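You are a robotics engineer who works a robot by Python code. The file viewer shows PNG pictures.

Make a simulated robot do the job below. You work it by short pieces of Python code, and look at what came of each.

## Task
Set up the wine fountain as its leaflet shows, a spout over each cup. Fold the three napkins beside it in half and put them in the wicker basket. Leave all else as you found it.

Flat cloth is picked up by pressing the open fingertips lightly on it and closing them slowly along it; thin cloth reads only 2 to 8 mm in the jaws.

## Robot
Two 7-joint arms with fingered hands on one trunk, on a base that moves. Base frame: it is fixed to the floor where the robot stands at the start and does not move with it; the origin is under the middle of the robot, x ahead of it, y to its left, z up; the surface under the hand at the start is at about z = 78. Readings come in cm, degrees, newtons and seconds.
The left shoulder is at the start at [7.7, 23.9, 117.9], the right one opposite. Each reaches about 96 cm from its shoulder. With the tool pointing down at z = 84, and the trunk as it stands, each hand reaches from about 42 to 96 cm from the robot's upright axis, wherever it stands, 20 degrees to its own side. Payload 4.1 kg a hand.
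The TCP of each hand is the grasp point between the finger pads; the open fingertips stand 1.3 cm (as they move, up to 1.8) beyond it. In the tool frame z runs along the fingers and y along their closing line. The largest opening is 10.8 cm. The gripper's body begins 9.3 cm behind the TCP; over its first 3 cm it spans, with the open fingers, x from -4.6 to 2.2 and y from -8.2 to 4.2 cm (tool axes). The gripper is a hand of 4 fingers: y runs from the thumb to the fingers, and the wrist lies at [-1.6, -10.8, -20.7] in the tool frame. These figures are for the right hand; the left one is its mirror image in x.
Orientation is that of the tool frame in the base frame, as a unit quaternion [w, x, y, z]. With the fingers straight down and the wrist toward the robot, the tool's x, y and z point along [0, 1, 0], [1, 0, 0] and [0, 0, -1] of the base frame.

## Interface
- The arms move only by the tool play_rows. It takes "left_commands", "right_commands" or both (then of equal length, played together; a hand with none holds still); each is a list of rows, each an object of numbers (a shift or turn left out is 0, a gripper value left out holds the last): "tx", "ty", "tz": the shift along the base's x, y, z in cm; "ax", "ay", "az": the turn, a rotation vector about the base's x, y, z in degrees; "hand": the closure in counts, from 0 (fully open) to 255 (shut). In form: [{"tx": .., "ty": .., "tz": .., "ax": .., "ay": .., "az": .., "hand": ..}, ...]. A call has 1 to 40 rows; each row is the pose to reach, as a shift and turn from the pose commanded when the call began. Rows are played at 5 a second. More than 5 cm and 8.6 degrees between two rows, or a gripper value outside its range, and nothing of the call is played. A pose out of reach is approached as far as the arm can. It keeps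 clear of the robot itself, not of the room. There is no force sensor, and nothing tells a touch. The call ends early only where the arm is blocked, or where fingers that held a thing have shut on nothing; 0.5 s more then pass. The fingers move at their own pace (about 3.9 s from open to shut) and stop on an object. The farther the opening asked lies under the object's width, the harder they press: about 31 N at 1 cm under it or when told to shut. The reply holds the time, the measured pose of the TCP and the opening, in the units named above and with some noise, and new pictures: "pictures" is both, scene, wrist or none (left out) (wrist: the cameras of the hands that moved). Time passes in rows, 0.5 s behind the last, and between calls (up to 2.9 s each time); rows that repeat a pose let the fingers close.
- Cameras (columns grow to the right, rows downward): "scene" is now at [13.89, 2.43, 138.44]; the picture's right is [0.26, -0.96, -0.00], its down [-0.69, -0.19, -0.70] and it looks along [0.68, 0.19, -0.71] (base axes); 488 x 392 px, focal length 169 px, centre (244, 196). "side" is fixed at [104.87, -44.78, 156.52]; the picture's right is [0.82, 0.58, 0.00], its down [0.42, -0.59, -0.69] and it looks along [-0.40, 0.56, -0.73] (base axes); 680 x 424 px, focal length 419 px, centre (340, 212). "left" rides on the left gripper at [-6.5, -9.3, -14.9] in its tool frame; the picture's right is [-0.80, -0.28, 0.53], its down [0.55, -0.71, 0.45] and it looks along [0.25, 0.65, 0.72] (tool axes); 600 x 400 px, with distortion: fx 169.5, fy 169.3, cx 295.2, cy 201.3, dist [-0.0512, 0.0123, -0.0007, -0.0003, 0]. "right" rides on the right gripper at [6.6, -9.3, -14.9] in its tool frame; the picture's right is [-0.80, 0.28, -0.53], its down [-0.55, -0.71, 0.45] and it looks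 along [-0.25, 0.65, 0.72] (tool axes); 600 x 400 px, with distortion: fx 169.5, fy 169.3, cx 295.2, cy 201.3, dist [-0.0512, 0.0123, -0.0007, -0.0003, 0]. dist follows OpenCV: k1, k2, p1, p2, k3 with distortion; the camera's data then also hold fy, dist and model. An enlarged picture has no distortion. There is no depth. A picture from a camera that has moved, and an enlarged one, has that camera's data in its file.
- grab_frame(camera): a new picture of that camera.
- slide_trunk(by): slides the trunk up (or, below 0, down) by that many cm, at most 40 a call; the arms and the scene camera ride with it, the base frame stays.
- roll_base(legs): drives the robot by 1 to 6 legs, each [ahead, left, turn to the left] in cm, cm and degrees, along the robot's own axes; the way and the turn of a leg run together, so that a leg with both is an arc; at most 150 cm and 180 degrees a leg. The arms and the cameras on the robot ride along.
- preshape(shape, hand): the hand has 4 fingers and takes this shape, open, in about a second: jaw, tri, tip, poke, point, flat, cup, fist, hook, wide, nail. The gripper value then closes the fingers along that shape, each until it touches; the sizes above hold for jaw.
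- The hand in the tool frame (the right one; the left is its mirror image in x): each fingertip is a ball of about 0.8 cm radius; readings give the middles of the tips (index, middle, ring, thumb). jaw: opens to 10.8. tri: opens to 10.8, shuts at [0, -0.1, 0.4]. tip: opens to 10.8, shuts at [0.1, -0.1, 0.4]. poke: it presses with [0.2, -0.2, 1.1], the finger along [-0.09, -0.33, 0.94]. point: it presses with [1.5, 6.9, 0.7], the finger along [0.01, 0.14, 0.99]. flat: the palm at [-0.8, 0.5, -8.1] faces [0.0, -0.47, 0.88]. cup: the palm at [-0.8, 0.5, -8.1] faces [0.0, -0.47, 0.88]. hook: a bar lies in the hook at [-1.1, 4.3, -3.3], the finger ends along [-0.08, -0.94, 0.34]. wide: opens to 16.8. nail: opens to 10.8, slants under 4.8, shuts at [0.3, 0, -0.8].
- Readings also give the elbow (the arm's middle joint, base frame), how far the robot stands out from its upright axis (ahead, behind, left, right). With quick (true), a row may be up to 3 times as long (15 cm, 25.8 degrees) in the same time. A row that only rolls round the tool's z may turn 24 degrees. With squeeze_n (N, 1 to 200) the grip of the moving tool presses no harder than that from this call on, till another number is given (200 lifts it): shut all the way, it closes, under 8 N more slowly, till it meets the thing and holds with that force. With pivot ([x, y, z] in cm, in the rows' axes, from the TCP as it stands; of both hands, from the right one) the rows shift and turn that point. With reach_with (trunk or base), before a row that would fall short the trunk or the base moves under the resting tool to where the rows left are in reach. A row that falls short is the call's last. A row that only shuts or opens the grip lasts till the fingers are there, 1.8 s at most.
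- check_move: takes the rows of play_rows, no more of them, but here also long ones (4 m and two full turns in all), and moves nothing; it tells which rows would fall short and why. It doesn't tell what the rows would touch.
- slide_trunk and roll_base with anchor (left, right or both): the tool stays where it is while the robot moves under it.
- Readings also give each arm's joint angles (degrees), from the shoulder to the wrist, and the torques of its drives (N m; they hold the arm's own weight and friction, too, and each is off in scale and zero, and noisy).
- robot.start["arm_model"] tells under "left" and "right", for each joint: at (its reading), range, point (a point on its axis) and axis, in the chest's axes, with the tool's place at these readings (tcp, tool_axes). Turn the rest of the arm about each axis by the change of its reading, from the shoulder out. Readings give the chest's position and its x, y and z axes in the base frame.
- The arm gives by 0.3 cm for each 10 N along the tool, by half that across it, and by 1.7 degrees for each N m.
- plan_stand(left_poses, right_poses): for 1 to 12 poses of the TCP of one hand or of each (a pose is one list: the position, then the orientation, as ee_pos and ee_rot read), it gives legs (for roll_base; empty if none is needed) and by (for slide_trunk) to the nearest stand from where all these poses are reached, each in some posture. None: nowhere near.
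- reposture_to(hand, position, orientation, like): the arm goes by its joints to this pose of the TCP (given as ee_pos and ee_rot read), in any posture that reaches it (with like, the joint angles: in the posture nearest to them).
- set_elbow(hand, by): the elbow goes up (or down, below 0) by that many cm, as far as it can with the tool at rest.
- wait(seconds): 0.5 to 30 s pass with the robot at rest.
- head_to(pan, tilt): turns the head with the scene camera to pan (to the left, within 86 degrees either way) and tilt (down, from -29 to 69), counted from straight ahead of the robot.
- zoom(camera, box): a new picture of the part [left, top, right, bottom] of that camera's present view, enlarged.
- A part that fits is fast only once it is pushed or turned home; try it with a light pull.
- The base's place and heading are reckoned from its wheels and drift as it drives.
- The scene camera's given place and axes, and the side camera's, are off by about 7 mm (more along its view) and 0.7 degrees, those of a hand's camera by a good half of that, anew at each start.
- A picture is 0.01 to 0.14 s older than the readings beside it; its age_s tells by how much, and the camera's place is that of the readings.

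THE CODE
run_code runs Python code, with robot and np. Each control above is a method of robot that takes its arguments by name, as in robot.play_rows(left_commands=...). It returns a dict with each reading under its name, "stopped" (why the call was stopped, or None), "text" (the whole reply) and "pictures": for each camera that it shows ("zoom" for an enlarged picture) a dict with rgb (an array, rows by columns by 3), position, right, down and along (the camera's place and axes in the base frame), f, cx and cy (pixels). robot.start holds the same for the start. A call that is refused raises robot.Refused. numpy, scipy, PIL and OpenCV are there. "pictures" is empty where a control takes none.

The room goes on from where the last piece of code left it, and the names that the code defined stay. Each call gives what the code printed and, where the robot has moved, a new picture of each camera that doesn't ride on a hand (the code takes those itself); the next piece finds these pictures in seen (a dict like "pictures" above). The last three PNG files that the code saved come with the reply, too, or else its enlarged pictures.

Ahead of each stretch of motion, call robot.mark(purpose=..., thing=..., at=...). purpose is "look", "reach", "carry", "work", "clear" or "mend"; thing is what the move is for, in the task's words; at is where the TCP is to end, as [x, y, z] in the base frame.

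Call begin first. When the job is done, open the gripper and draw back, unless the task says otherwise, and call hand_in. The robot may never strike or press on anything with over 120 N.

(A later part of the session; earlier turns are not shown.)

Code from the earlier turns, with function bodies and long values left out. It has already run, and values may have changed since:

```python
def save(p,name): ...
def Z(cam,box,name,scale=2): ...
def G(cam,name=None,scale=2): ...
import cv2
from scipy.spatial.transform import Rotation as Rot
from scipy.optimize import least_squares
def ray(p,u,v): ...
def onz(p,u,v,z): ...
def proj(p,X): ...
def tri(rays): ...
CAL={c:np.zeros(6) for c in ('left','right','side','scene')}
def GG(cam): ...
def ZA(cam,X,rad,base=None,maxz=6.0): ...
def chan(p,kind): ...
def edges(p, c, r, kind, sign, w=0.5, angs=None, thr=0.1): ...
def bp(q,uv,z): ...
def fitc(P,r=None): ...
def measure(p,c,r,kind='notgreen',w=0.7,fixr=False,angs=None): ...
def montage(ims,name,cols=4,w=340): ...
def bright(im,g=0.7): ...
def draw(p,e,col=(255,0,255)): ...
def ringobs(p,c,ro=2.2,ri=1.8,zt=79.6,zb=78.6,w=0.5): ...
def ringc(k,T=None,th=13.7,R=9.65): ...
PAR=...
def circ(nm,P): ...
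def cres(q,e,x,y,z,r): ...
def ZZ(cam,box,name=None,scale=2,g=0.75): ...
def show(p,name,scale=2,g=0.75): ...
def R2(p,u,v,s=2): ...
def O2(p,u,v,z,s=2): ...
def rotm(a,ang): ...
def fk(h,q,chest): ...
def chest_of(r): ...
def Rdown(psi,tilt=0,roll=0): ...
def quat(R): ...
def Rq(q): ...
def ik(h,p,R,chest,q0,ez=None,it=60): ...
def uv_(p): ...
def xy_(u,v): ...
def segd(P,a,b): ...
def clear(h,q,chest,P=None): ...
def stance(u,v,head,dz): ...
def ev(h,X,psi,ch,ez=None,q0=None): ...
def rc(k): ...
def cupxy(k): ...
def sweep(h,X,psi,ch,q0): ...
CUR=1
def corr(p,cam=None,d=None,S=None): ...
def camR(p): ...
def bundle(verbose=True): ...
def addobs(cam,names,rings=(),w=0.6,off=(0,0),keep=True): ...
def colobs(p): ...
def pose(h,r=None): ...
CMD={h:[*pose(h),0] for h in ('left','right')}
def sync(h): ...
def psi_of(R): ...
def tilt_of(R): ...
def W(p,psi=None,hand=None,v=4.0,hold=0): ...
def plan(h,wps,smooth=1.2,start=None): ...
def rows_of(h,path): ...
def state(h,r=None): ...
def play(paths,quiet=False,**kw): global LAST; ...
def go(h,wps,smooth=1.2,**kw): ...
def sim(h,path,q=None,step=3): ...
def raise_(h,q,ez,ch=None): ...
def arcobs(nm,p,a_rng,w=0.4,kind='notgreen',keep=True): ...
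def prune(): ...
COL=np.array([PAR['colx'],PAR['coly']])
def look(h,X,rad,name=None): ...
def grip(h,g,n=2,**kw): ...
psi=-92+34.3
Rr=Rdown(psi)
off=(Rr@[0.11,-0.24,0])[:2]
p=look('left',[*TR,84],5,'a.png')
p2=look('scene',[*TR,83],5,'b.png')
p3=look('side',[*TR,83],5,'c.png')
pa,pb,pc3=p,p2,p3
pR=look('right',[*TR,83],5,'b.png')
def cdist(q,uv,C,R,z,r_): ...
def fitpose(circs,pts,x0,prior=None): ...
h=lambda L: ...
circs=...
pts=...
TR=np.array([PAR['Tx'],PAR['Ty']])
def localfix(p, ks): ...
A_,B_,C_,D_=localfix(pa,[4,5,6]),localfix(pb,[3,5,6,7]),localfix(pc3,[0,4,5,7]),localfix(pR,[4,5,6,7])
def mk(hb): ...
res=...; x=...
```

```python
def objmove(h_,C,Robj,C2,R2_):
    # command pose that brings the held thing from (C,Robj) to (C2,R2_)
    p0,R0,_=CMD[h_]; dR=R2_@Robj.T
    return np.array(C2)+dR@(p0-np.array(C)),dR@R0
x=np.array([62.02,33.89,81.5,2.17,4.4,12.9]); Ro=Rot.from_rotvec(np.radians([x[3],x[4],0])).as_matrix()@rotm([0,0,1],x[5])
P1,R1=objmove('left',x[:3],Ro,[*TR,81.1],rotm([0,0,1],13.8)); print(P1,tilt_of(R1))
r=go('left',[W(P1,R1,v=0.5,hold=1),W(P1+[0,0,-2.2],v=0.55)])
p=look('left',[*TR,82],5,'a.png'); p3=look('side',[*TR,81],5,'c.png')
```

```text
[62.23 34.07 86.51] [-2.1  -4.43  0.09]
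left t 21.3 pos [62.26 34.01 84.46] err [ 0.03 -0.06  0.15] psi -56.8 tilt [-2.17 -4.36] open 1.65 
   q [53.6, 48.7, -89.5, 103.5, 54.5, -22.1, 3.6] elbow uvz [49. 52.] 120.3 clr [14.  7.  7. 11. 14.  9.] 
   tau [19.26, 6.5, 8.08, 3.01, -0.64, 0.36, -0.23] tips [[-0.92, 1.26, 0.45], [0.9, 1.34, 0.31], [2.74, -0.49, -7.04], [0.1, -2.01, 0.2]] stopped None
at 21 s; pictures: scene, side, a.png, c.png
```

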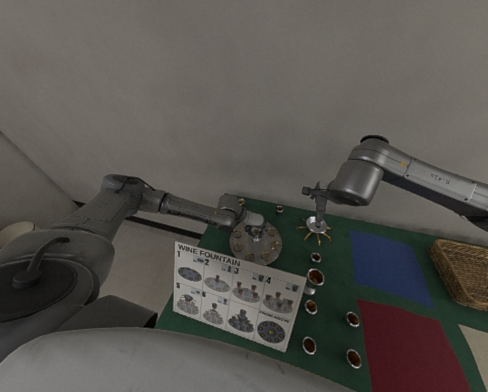

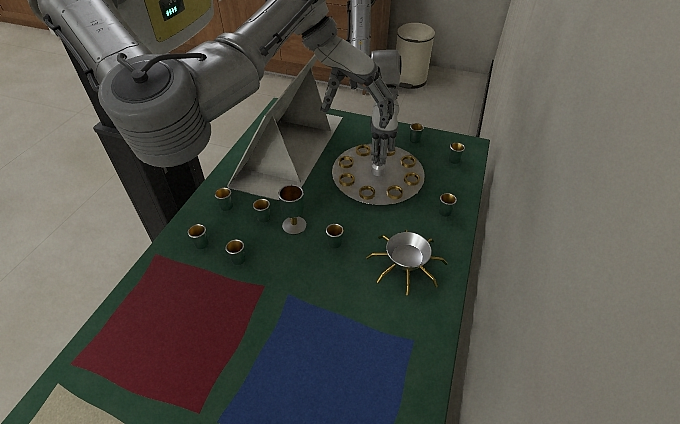

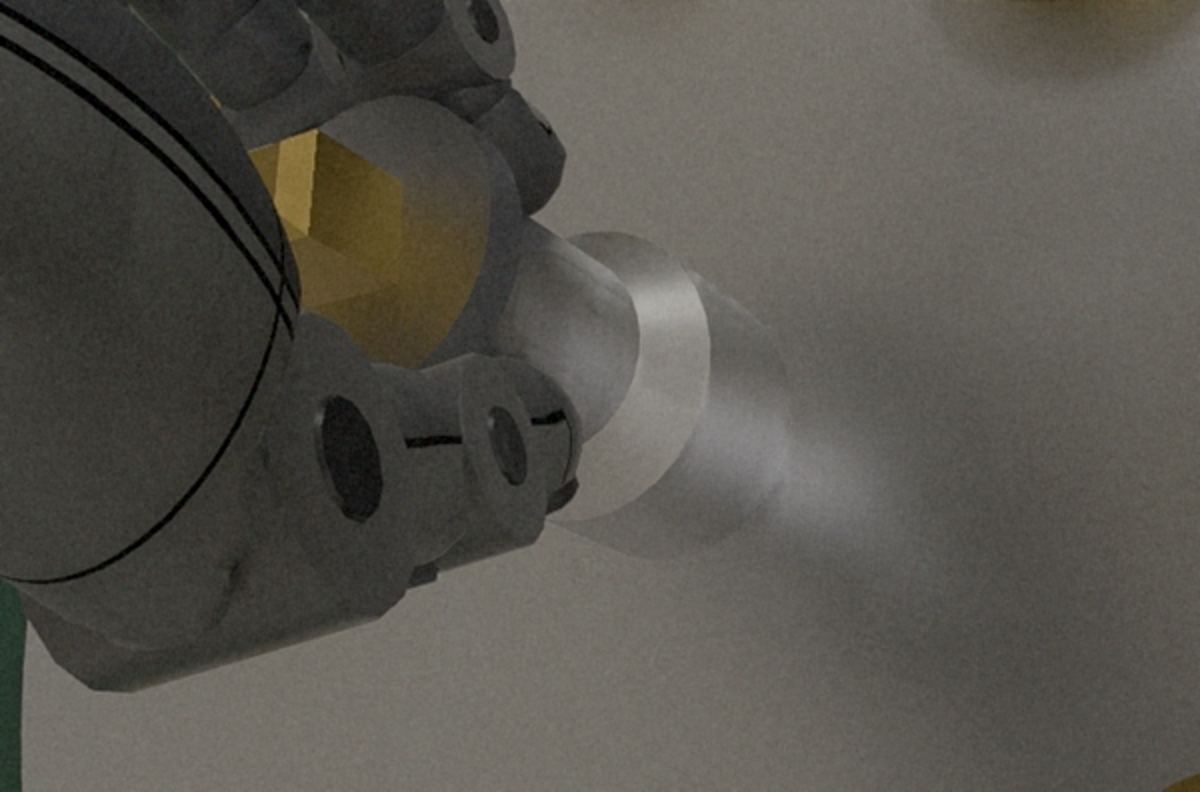

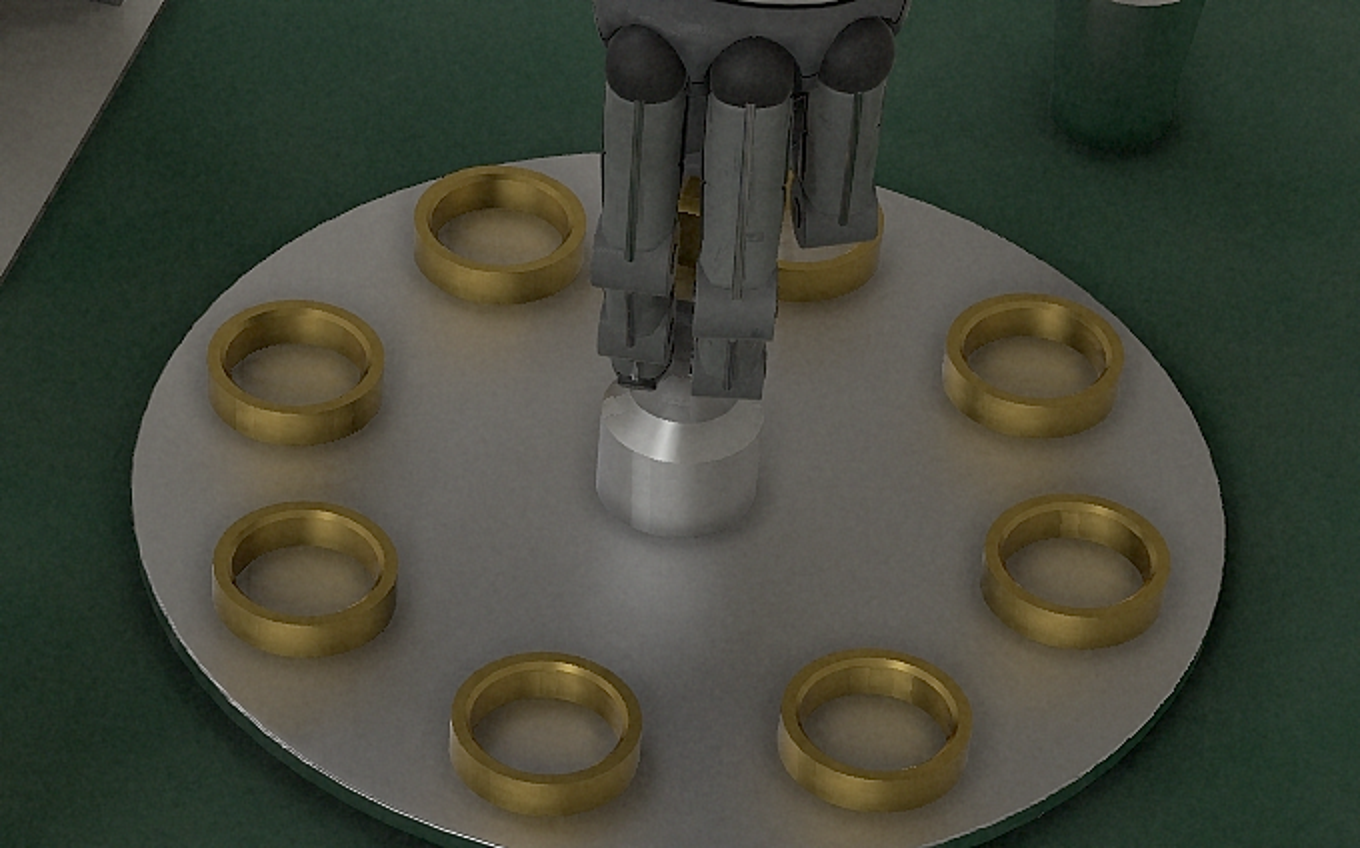

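```python
def overlay(p,cs,name,col=(255,0,255),scale=2):
    q=corr(p); im=cv2.resize(bright(p['rgb'],0.75),None,fx=scale,fy=scale,interpolation=cv2.INTER_CUBIC)
    for c in cs:
        a=np.radians(np.arange(0,360,8)); uv=proj(q,np.c_[c[0]+c[3]*np.cos(a),c[1]+c[3]*np.sin(a),np.full(len(a),c[2])])*scale
        for u,v in uv: cv2.circle(im,(int(u),int(v)),1,col,-1)
    save(im,name)
def colh():
    p=ZA('side',[*TR,80],2.5,maxz=12); p['st']=CUR
    q=corr(p); a0=np.degrees(np.arctan2(*(q['position'][:2]-TR)[::-1]))
    e=edges(p,[*TR,81.2],1.94,'blue',1,0.7,a0+np.arange(-25,26,5),thr=0.03)
    zs=[least_squares(lambda z:np.linalg.norm(bp(q,e[i:i+1],z[0])[:,:2]-TR,axis=1)-1.94,[81.2]).x[0] for i in range(len(e))]
    return p,np.median(zs)
pA,z0=colh(); print(z0)
robot.mark(purpose='work',thing='column of the wine fountain',at=[*map(float,TR),84.2])
r=go('left',[W(CMD['left'][0]+[0,0,-0.9],v=0.3,hold=1)],squeeze_n=30)
pB,z1=colh(); print(z1)
overlay(pA,[(*TR,PAR['zb'],1.94),(*TR,PAR['zb']+2.25,1.94)],'a.png');overlay(pB,[(*TR,PAR['zb'],1.94),(*TR,PAR['zb']+2.25,1.94)],'b.png')
```

```text
81.30964108415986
left t 23.0 pos [62.34 34.09 84.24] err [0.11 0.02 0.83] psi -56.6 tilt [-2.1  -4.58] open 1.55 
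   q [53.2, 48.3, -89.2, 102.9, 53.9, -22.0, 3.7] elbow uvz [49. 52.] 120.0 clr [13.  7.  7. 11. 14.  9.] 
   tau [11.98, 3.46, 2.46, 2.18, 0.12, -0.7, -0.4] tips [[-1.21, 1.11, 0.4], [0.95, 1.25, 0.28], [2.74, -0.49, -7.04], [0.08, -1.87, 0.14]] stopped None
81.25813979581483
at 23 s; pictures: scene, side, a.png, b.png
```

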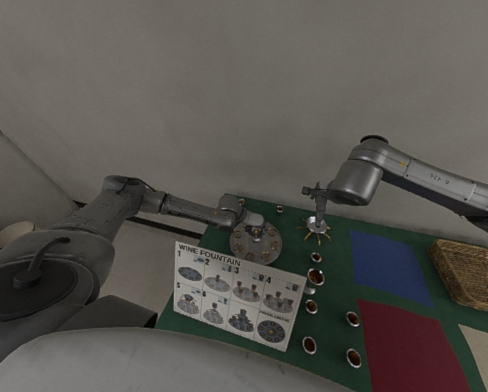

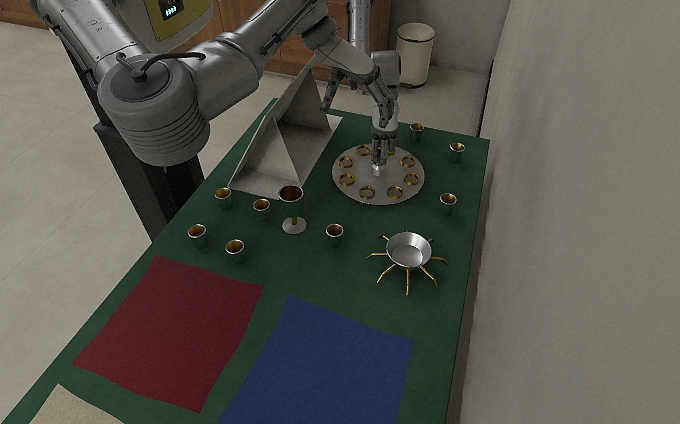

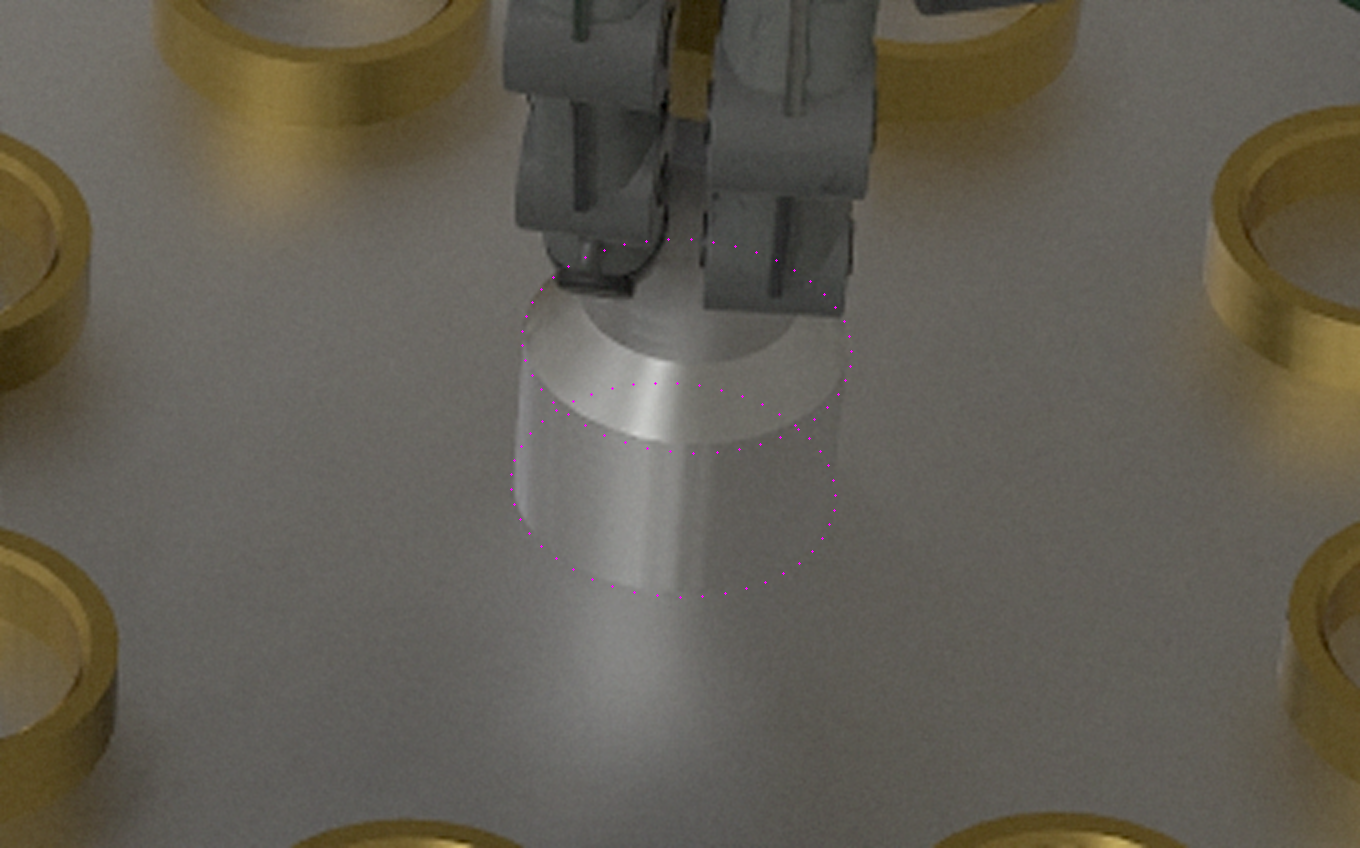

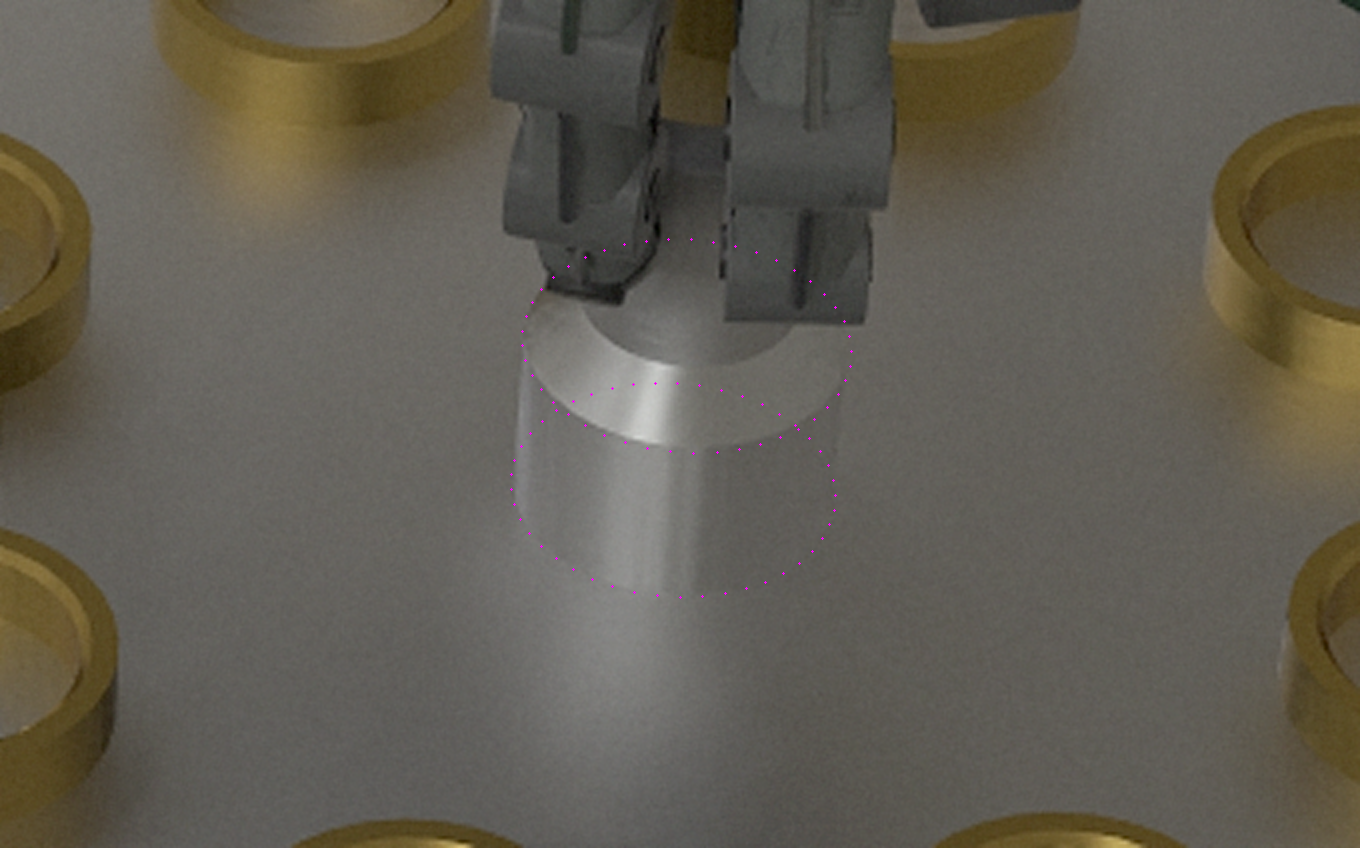

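```python
r=go('left',[W(CMD['left'][0]+[0,0,1.35],v=0.5)])
pC,z2=colh(); print(z2)
overlay(pC,[(*TR,PAR['zb'],1.94),(*TR,PAR['zb']+2.25,1.94)]+[(*rc(k),PAR['zt'],PAR['ro']) for k in range(8)],'a.png')
```

```text
left t 24.3 pos [62.29 34.12 84.58] err [ 0.06  0.05 -0.18] psi -56.7 tilt [-2.17 -4.36] open 1.42 
   q [53.3, 48.9, -89.0, 103.9, 53.8, -22.5, 4.1] elbow uvz [49. 52.] 120.2 clr [14.  7.  7. 11. 14.  9.] 
   tau [20.97, 5.15, 10.79, 5.11, -0.82, 1.46, -0.08] tips [[-1.21, 1.11, 0.4], [0.96, 1.37, 0.39], [2.74, -0.49, -7.04], [0.08, -1.87, 0.14]] stopped None
81.49134582863385
at 24 s; pictures: scene, side, a.png
```

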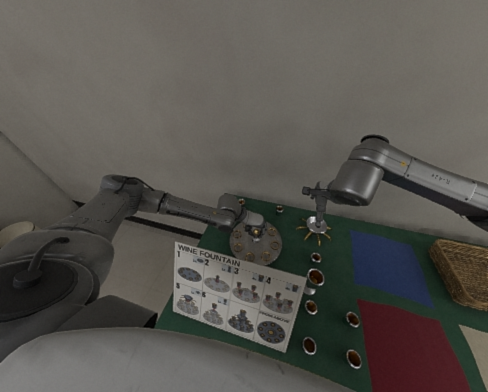

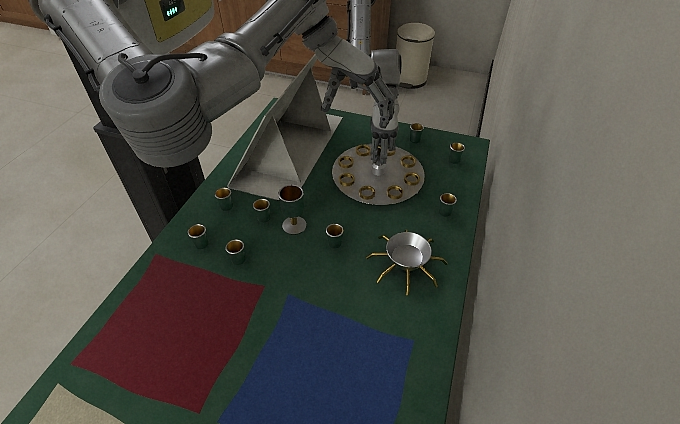

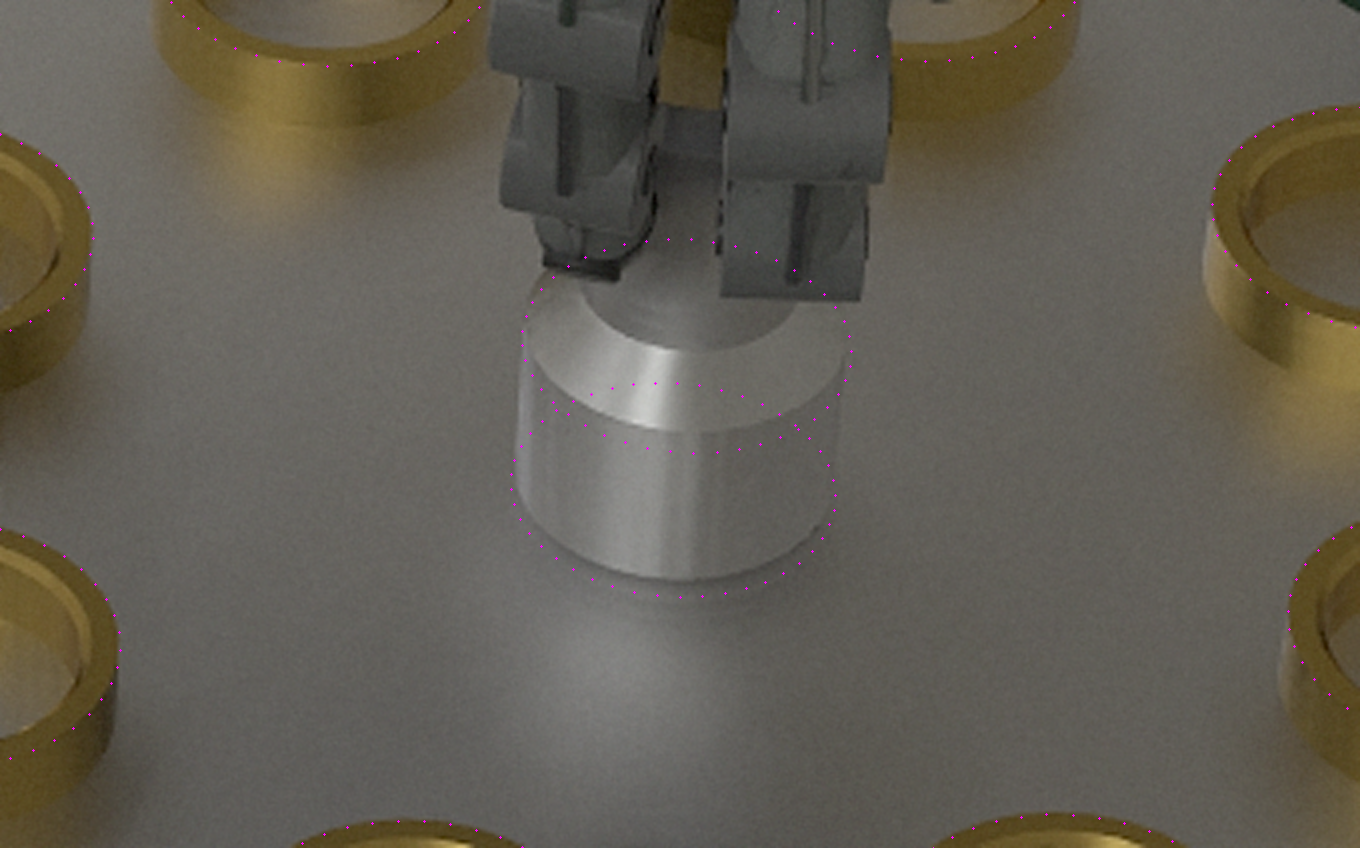

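```python
Pn=CMD['left'][0].copy()
r=go('left',[W(Pn+[0,0,1.9],v=0.8)]); 
pC,z2=colh()
p=ZA('side',[*TR,82],2.5,maxz=12); overlay(p,[(*TR,PAR['zb']+2.3,1.94),(*TR,PAR['zb']+4.63,1.94)],'a.png')
```

```text
left t 25.6 pos [62.3  34.   86.72] err [ 0.07 -0.07  0.06] psi -56.8 tilt [-2.25 -4.5 ] open 1.42 
   q [54.8, 50.4, -88.5, 106.5, 54.6, -23.9, 4.9] elbow uvz [49. 53.] 121.5 clr [15.  8.  9. 11. 15.  9.] 
   tau [20.65, 7.04, 9.55, 3.83, -0.78, 1.06, -0.28] tips [[-1.21, 1.11, 0.4], [0.96, 1.37, 0.39], [2.74, -0.49, -7.04], [0.08, -1.87, 0.14]] stopped None
at 26 s; pictures: scene, side, a.png
```

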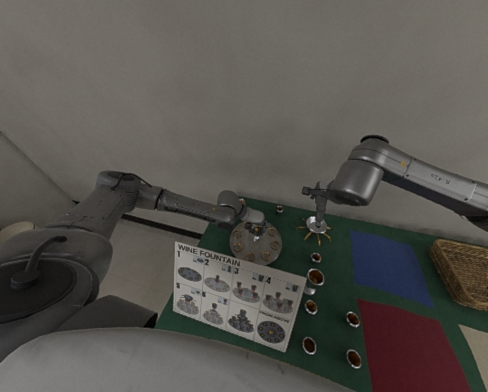

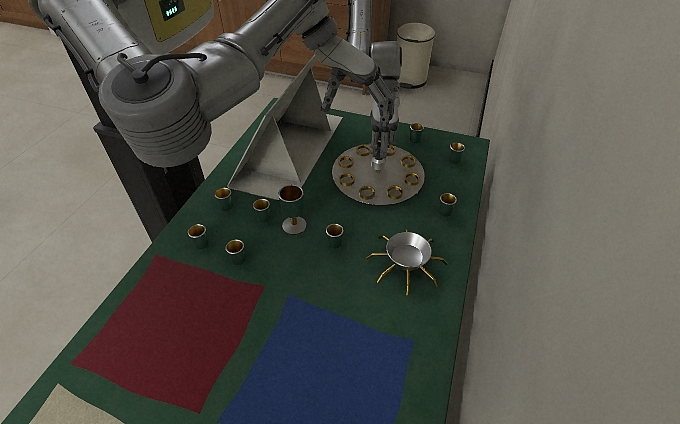

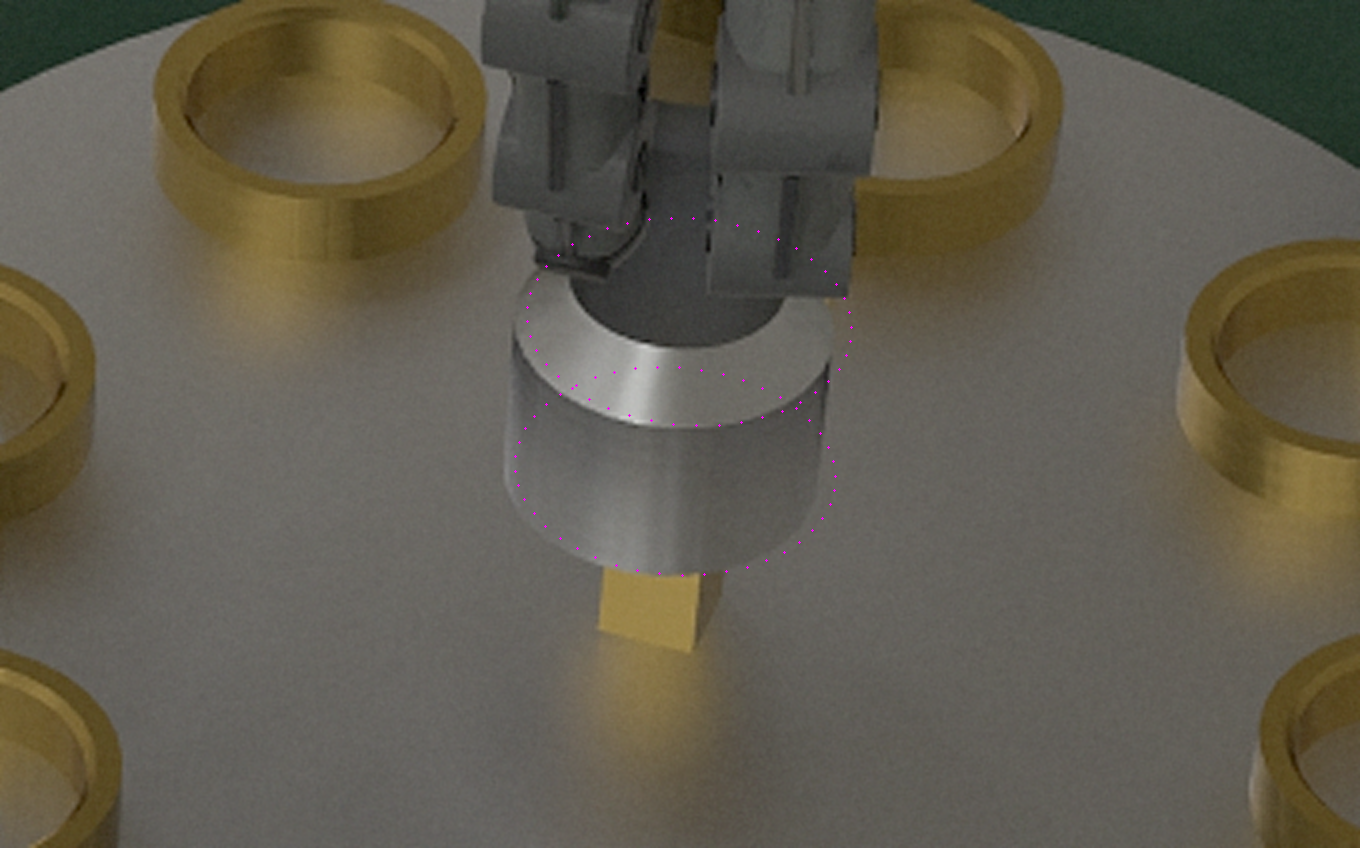

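```python
Pn=CMD['left'][0]+[0.11,0.09,0]
r=go('left',[W(Pn+[0,0,-0.2],v=0.3),W(Pn+[0,0,-2.1],v=0.6)]); print(colh()[1])
r=go('left',[W(Pn+[0,0,-3.85],v=0.4,hold=1)]); pB,z1=colh(); print(z1)
overlay(pB,[(*TR,PAR['zb'],1.94),(*TR,PAR['zb']+2.33,1.94)],'b.png')
```

```text
left t 27.3 pos [62.32 34.14 84.66] err [-0.02 -0.02  0.1 ] psi -56.7 tilt [-2.17 -4.36] open 1.45 
   q [53.5, 48.9, -89.1, 103.7, 54.3, -22.4, 3.7] elbow uvz [49. 52.] 120.3 clr [14.  7.  8. 11. 15.  9.] 
   tau [18.55, 5.89, 8.61, 3.99, -0.65, 0.73, -0.2] tips [[-1.21, 1.11, 0.4], [0.96, 1.37, 0.39], [2.74, -0.49, -7.04], [0.07, -1.82, 0.2]] stopped None
81.60626230464153
left t 29.2 pos [62.41 34.04 83.95] err [ 0.07 -0.12  1.14] psi -56.7 tilt [-2.18 -4.72] open 1.49 
   q [53.2, 47.9, -89.4, 102.1, 54.8, -21.6, 2.8] elbow uvz [49. 52.] 119.8 clr [13.  6.  7. 11. 14. 10.] 
   tau [11.04, 3.87, 1.61, -0.27, -0.06, -1.21, -0.58] tips [[-1.0, 1.21, 0.37], [0.8, 1.41, 0.4], [2.74, -0.49, -7.04], [0.15, -2.0, 0.18]] stopped None
81.27148542124311
at 29 s; pictures: scene, side, b.png
```

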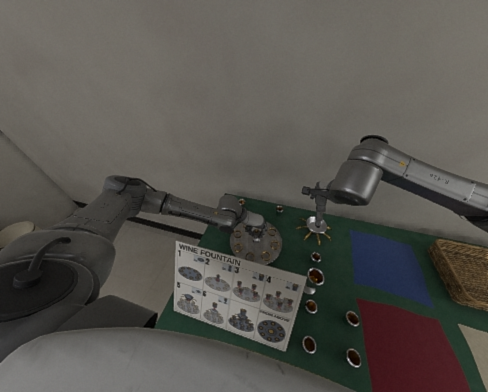

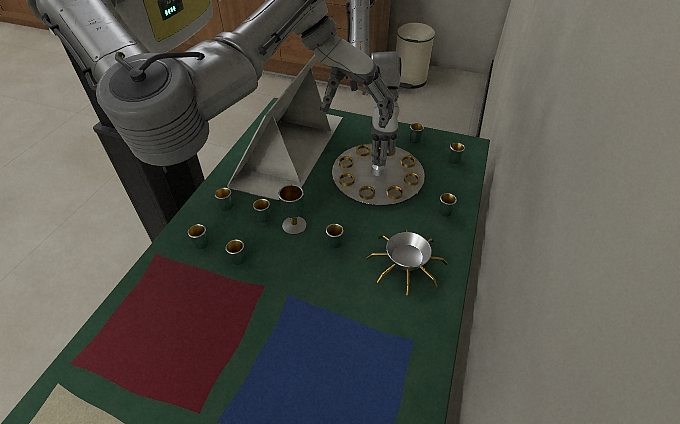

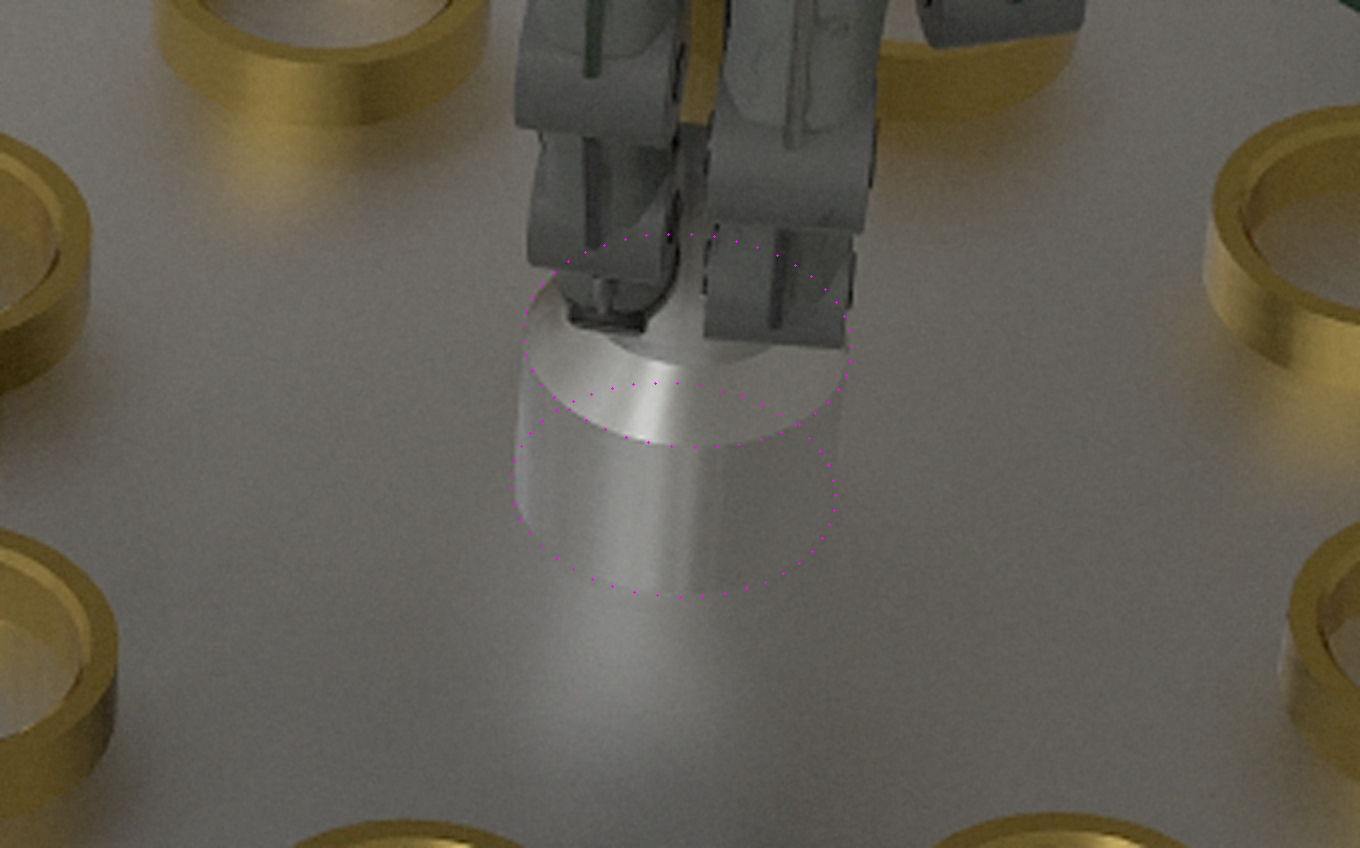

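```python
Pn=CMD['left'][0].copy(); Pn[2]=84.2
r=go('left',[W(Pn,v=0.6)]); pB,z1=colh(); print(z1)
overlay(pB,[(*TR,PAR['zb'],1.94),(*TR,PAR['zb']+2.33,1.94)]+[(*rc(k),PAR['zt'],PAR['ro']) for k in range(8)],'b.png')
```

```text
left t 30.5 pos [62.38 34.09 84.12] err [ 0.04 -0.07 -0.08] psi -56.7 tilt [-2.17 -4.36] open 1.49 
   q [53.2, 48.4, -89.2, 103.0, 54.5, -22.1, 3.2] elbow uvz [49. 52.] 120.0 clr [13.  7.  7. 11. 15. 10.] 
   tau [22.01, 7.68, 11.29, 3.56, -1.1, 1.25, -0.34] tips [[-1.0, 1.21, 0.37], [0.8, 1.41, 0.4], [2.74, -0.49, -7.04], [0.15, -1.86, 0.14]] stopped None
81.3280776607395
at 30 s; pictures: scene, side, b.png
```

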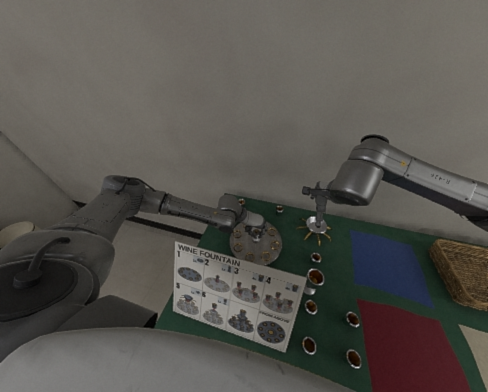

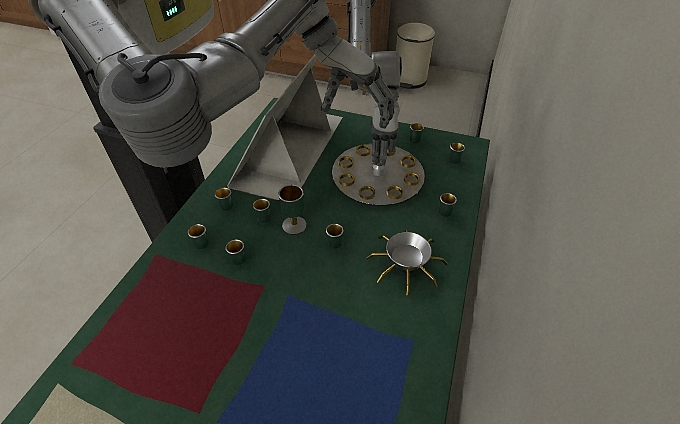

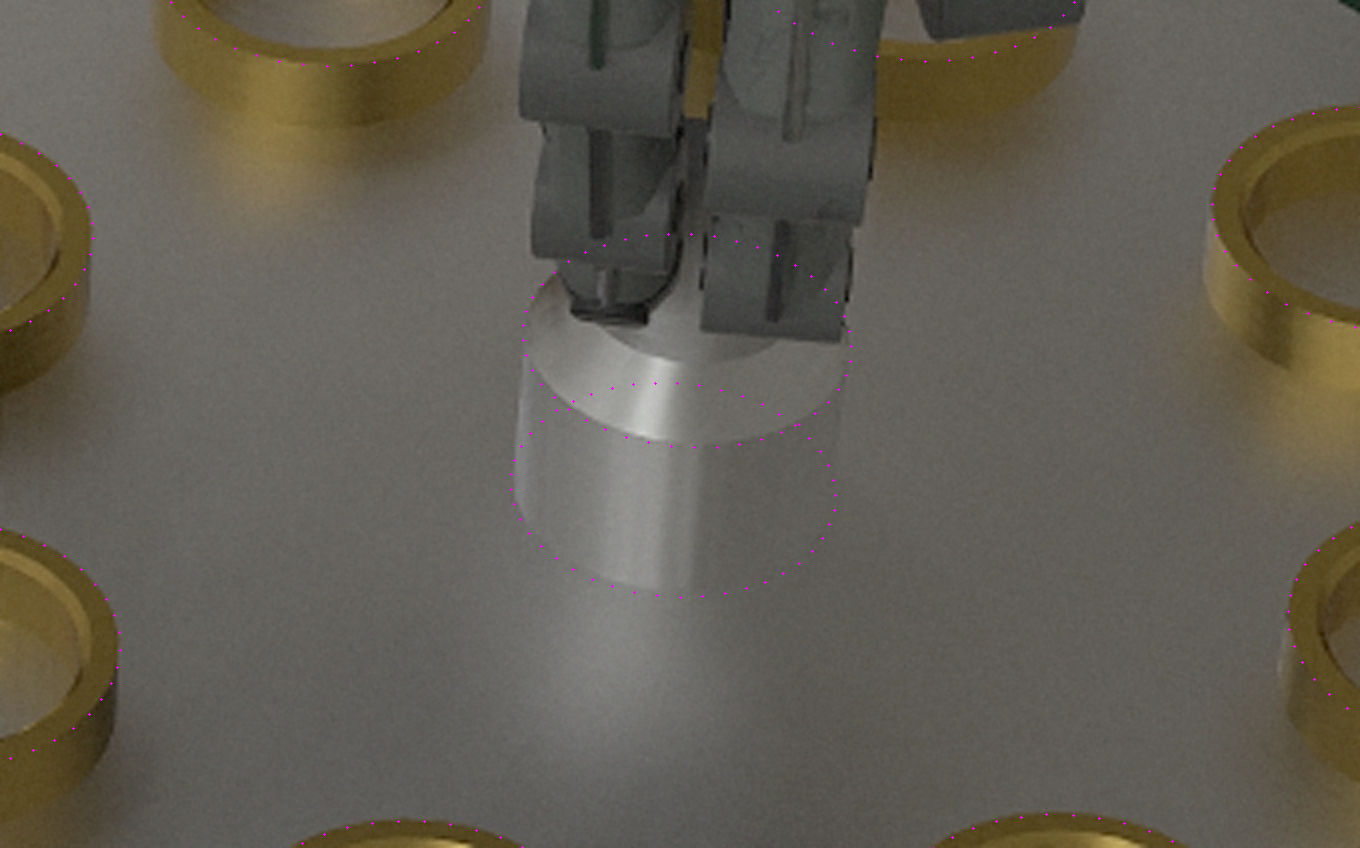

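```python
robot.mark(purpose='clear',thing='column of the wine fountain',at=[*map(float,TR),90.5])
Pn=CMD['left'][0]+[0,0,-0.15]
r=play({'left':[(Pn,CMD['left'][1],255),(Pn,CMD['left'][1],128),(Pn,CMD['left'][1],128)]},quiet=True); print(r['left_opening'])
Hc=cupxy('H'); ZG=PAR['cupz']-0.85; print(PAR['cupz'],ZG)
path=plan('left',[W(Pn+[0,0,6],v=2.5),W([*(TR*.8+Hc*.2),91],v=3),W([*Hc,88.5],-60,118),W([*Hc,86],v=2)])
q=sim('left',path+plan('left',[W([*Hc,ZG]),W([*Hc,86]),W([*rc(2),86]),W([*rc(2),83])],start=path[-1]))
```

```text
5.35
82.93646145613232 82.08646145613233
0 [69. 15.] 85.0 -57 [ 54.  49. -90. 103.  56. -22.   3.] 0.0 [49. 52.] 121.0 [14.  7.  8. 12. 15. 10.]
3 [70. 17.] 91.0 -57 [ 60.  55. -90. 109.  63. -23.   1.] 0.0 [50. 54.] 126.0 [18. 13. 12. 13. 16. 10.]
6 [74. 27.] 90.0 -59 [ 66.  59. -93.  99. 106. -24. -41.] 0.0 [50. 55.] 130.0 [22. 18. 17. 19. 21. 14.]
9 [76. 34.] 87.0 -60 [ 59.  58. -83.  83. 119. -38. -62.] 0.0 [49. 55.] 126.0 [20. 18. 18. 23. 24. 18.]
12 [76. 34.] 84.0 -60 [ 57.  55. -82.  78. 119. -38. -65.] 0.0 [49. 54.] 124.0 [18. 16. 17. 23. 24. 18.]
15 [71. 26.] 86.0 -60 [ 65.  57. -98.  99. 104. -22. -40.] 0.0 [50. 54.] 129.0 [21. 16. 15. 17. 19. 12.]
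17 [70. 25.] 83.0 -60 [  65.   54. -103.   98.   97.  -16.  -33.] 0.0 [51. 53.] 127.0 [19. 14. 13. 15. 17. 12.]
at 32 s; pictures: scene, side
```

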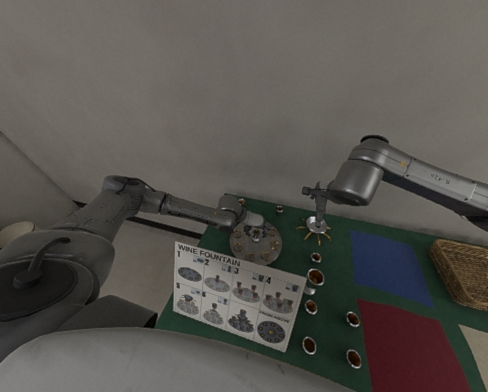

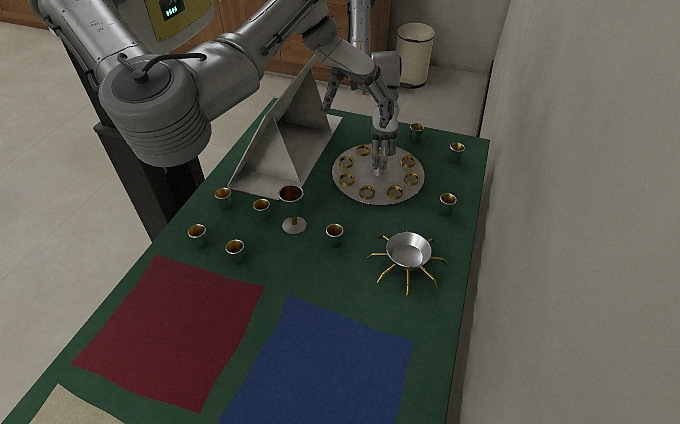

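```python
robot.mark(purpose='reach',thing='cup',at=[*map(float,Hc),float(ZG)])
r=play({'left':path})
def cupcheck(h_,k,name=None):
    c=np.r_[cupxy(k),PAR['cupz']]; p=look(h_,c,3.5); m=measure(p,c,PAR['cupr'],w=0.5,fixr=True)
    if name: save(cv2.resize(draw(p,m[2] if m else []),None,fx=1.5,fy=1.5),name)
    if m is None: print('cup not found'); return None
    print('cup',k,'off',m[0][:2]-c[:2],len(m[2]),round(m[3],3)); return m[0][:2],len(m[2]),p,m[2]
m=cupcheck('left','H','a.png')
p=ZA('side',[*TR,83],4); overlay(p,[(*TR,PAR['zb'],1.94),(*TR,PAR['zb']+2.33,1.94),(*TR,PAR['zb']+7.05,1.83)],'b.png')
p=ZA('side',[*cupxy('A'),80.5],2.5,maxz=12); p['st']=1; pcupA=p; overlay(p,[(*cupxy('A'),PAR['cupz'],PAR['cupr']),(*cupxy('A'),78.05,1.6)],'c.png')
```

```text
left t 35.0 pos [63.28 54.15 85.99] err [-0.03 -0.   -0.01] psi -60.0 tilt [-0.11 -0.03] open 5.71 
   q [58.2, 57.3, -82.4, 83.1, 117.5, -37.4, -61.9] elbow uvz [48. 56.] 126.1 clr [19. 17. 18. 22. 24. 17.] 
   tau [21.96, 9.27, 9.01, 0.97, -0.17, 0.33, -0.23] tips [[-1.04, 3.61, 0.43], [0.96, 3.53, 0.48], [2.75, -0.71, -6.03], [0.31, -3.69, 0.26]] stopped None
cup H off [ 0.05 -0.  ] 54 0.011
at 35 s; pictures: scene, side, a.png, b.png, c.png
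```

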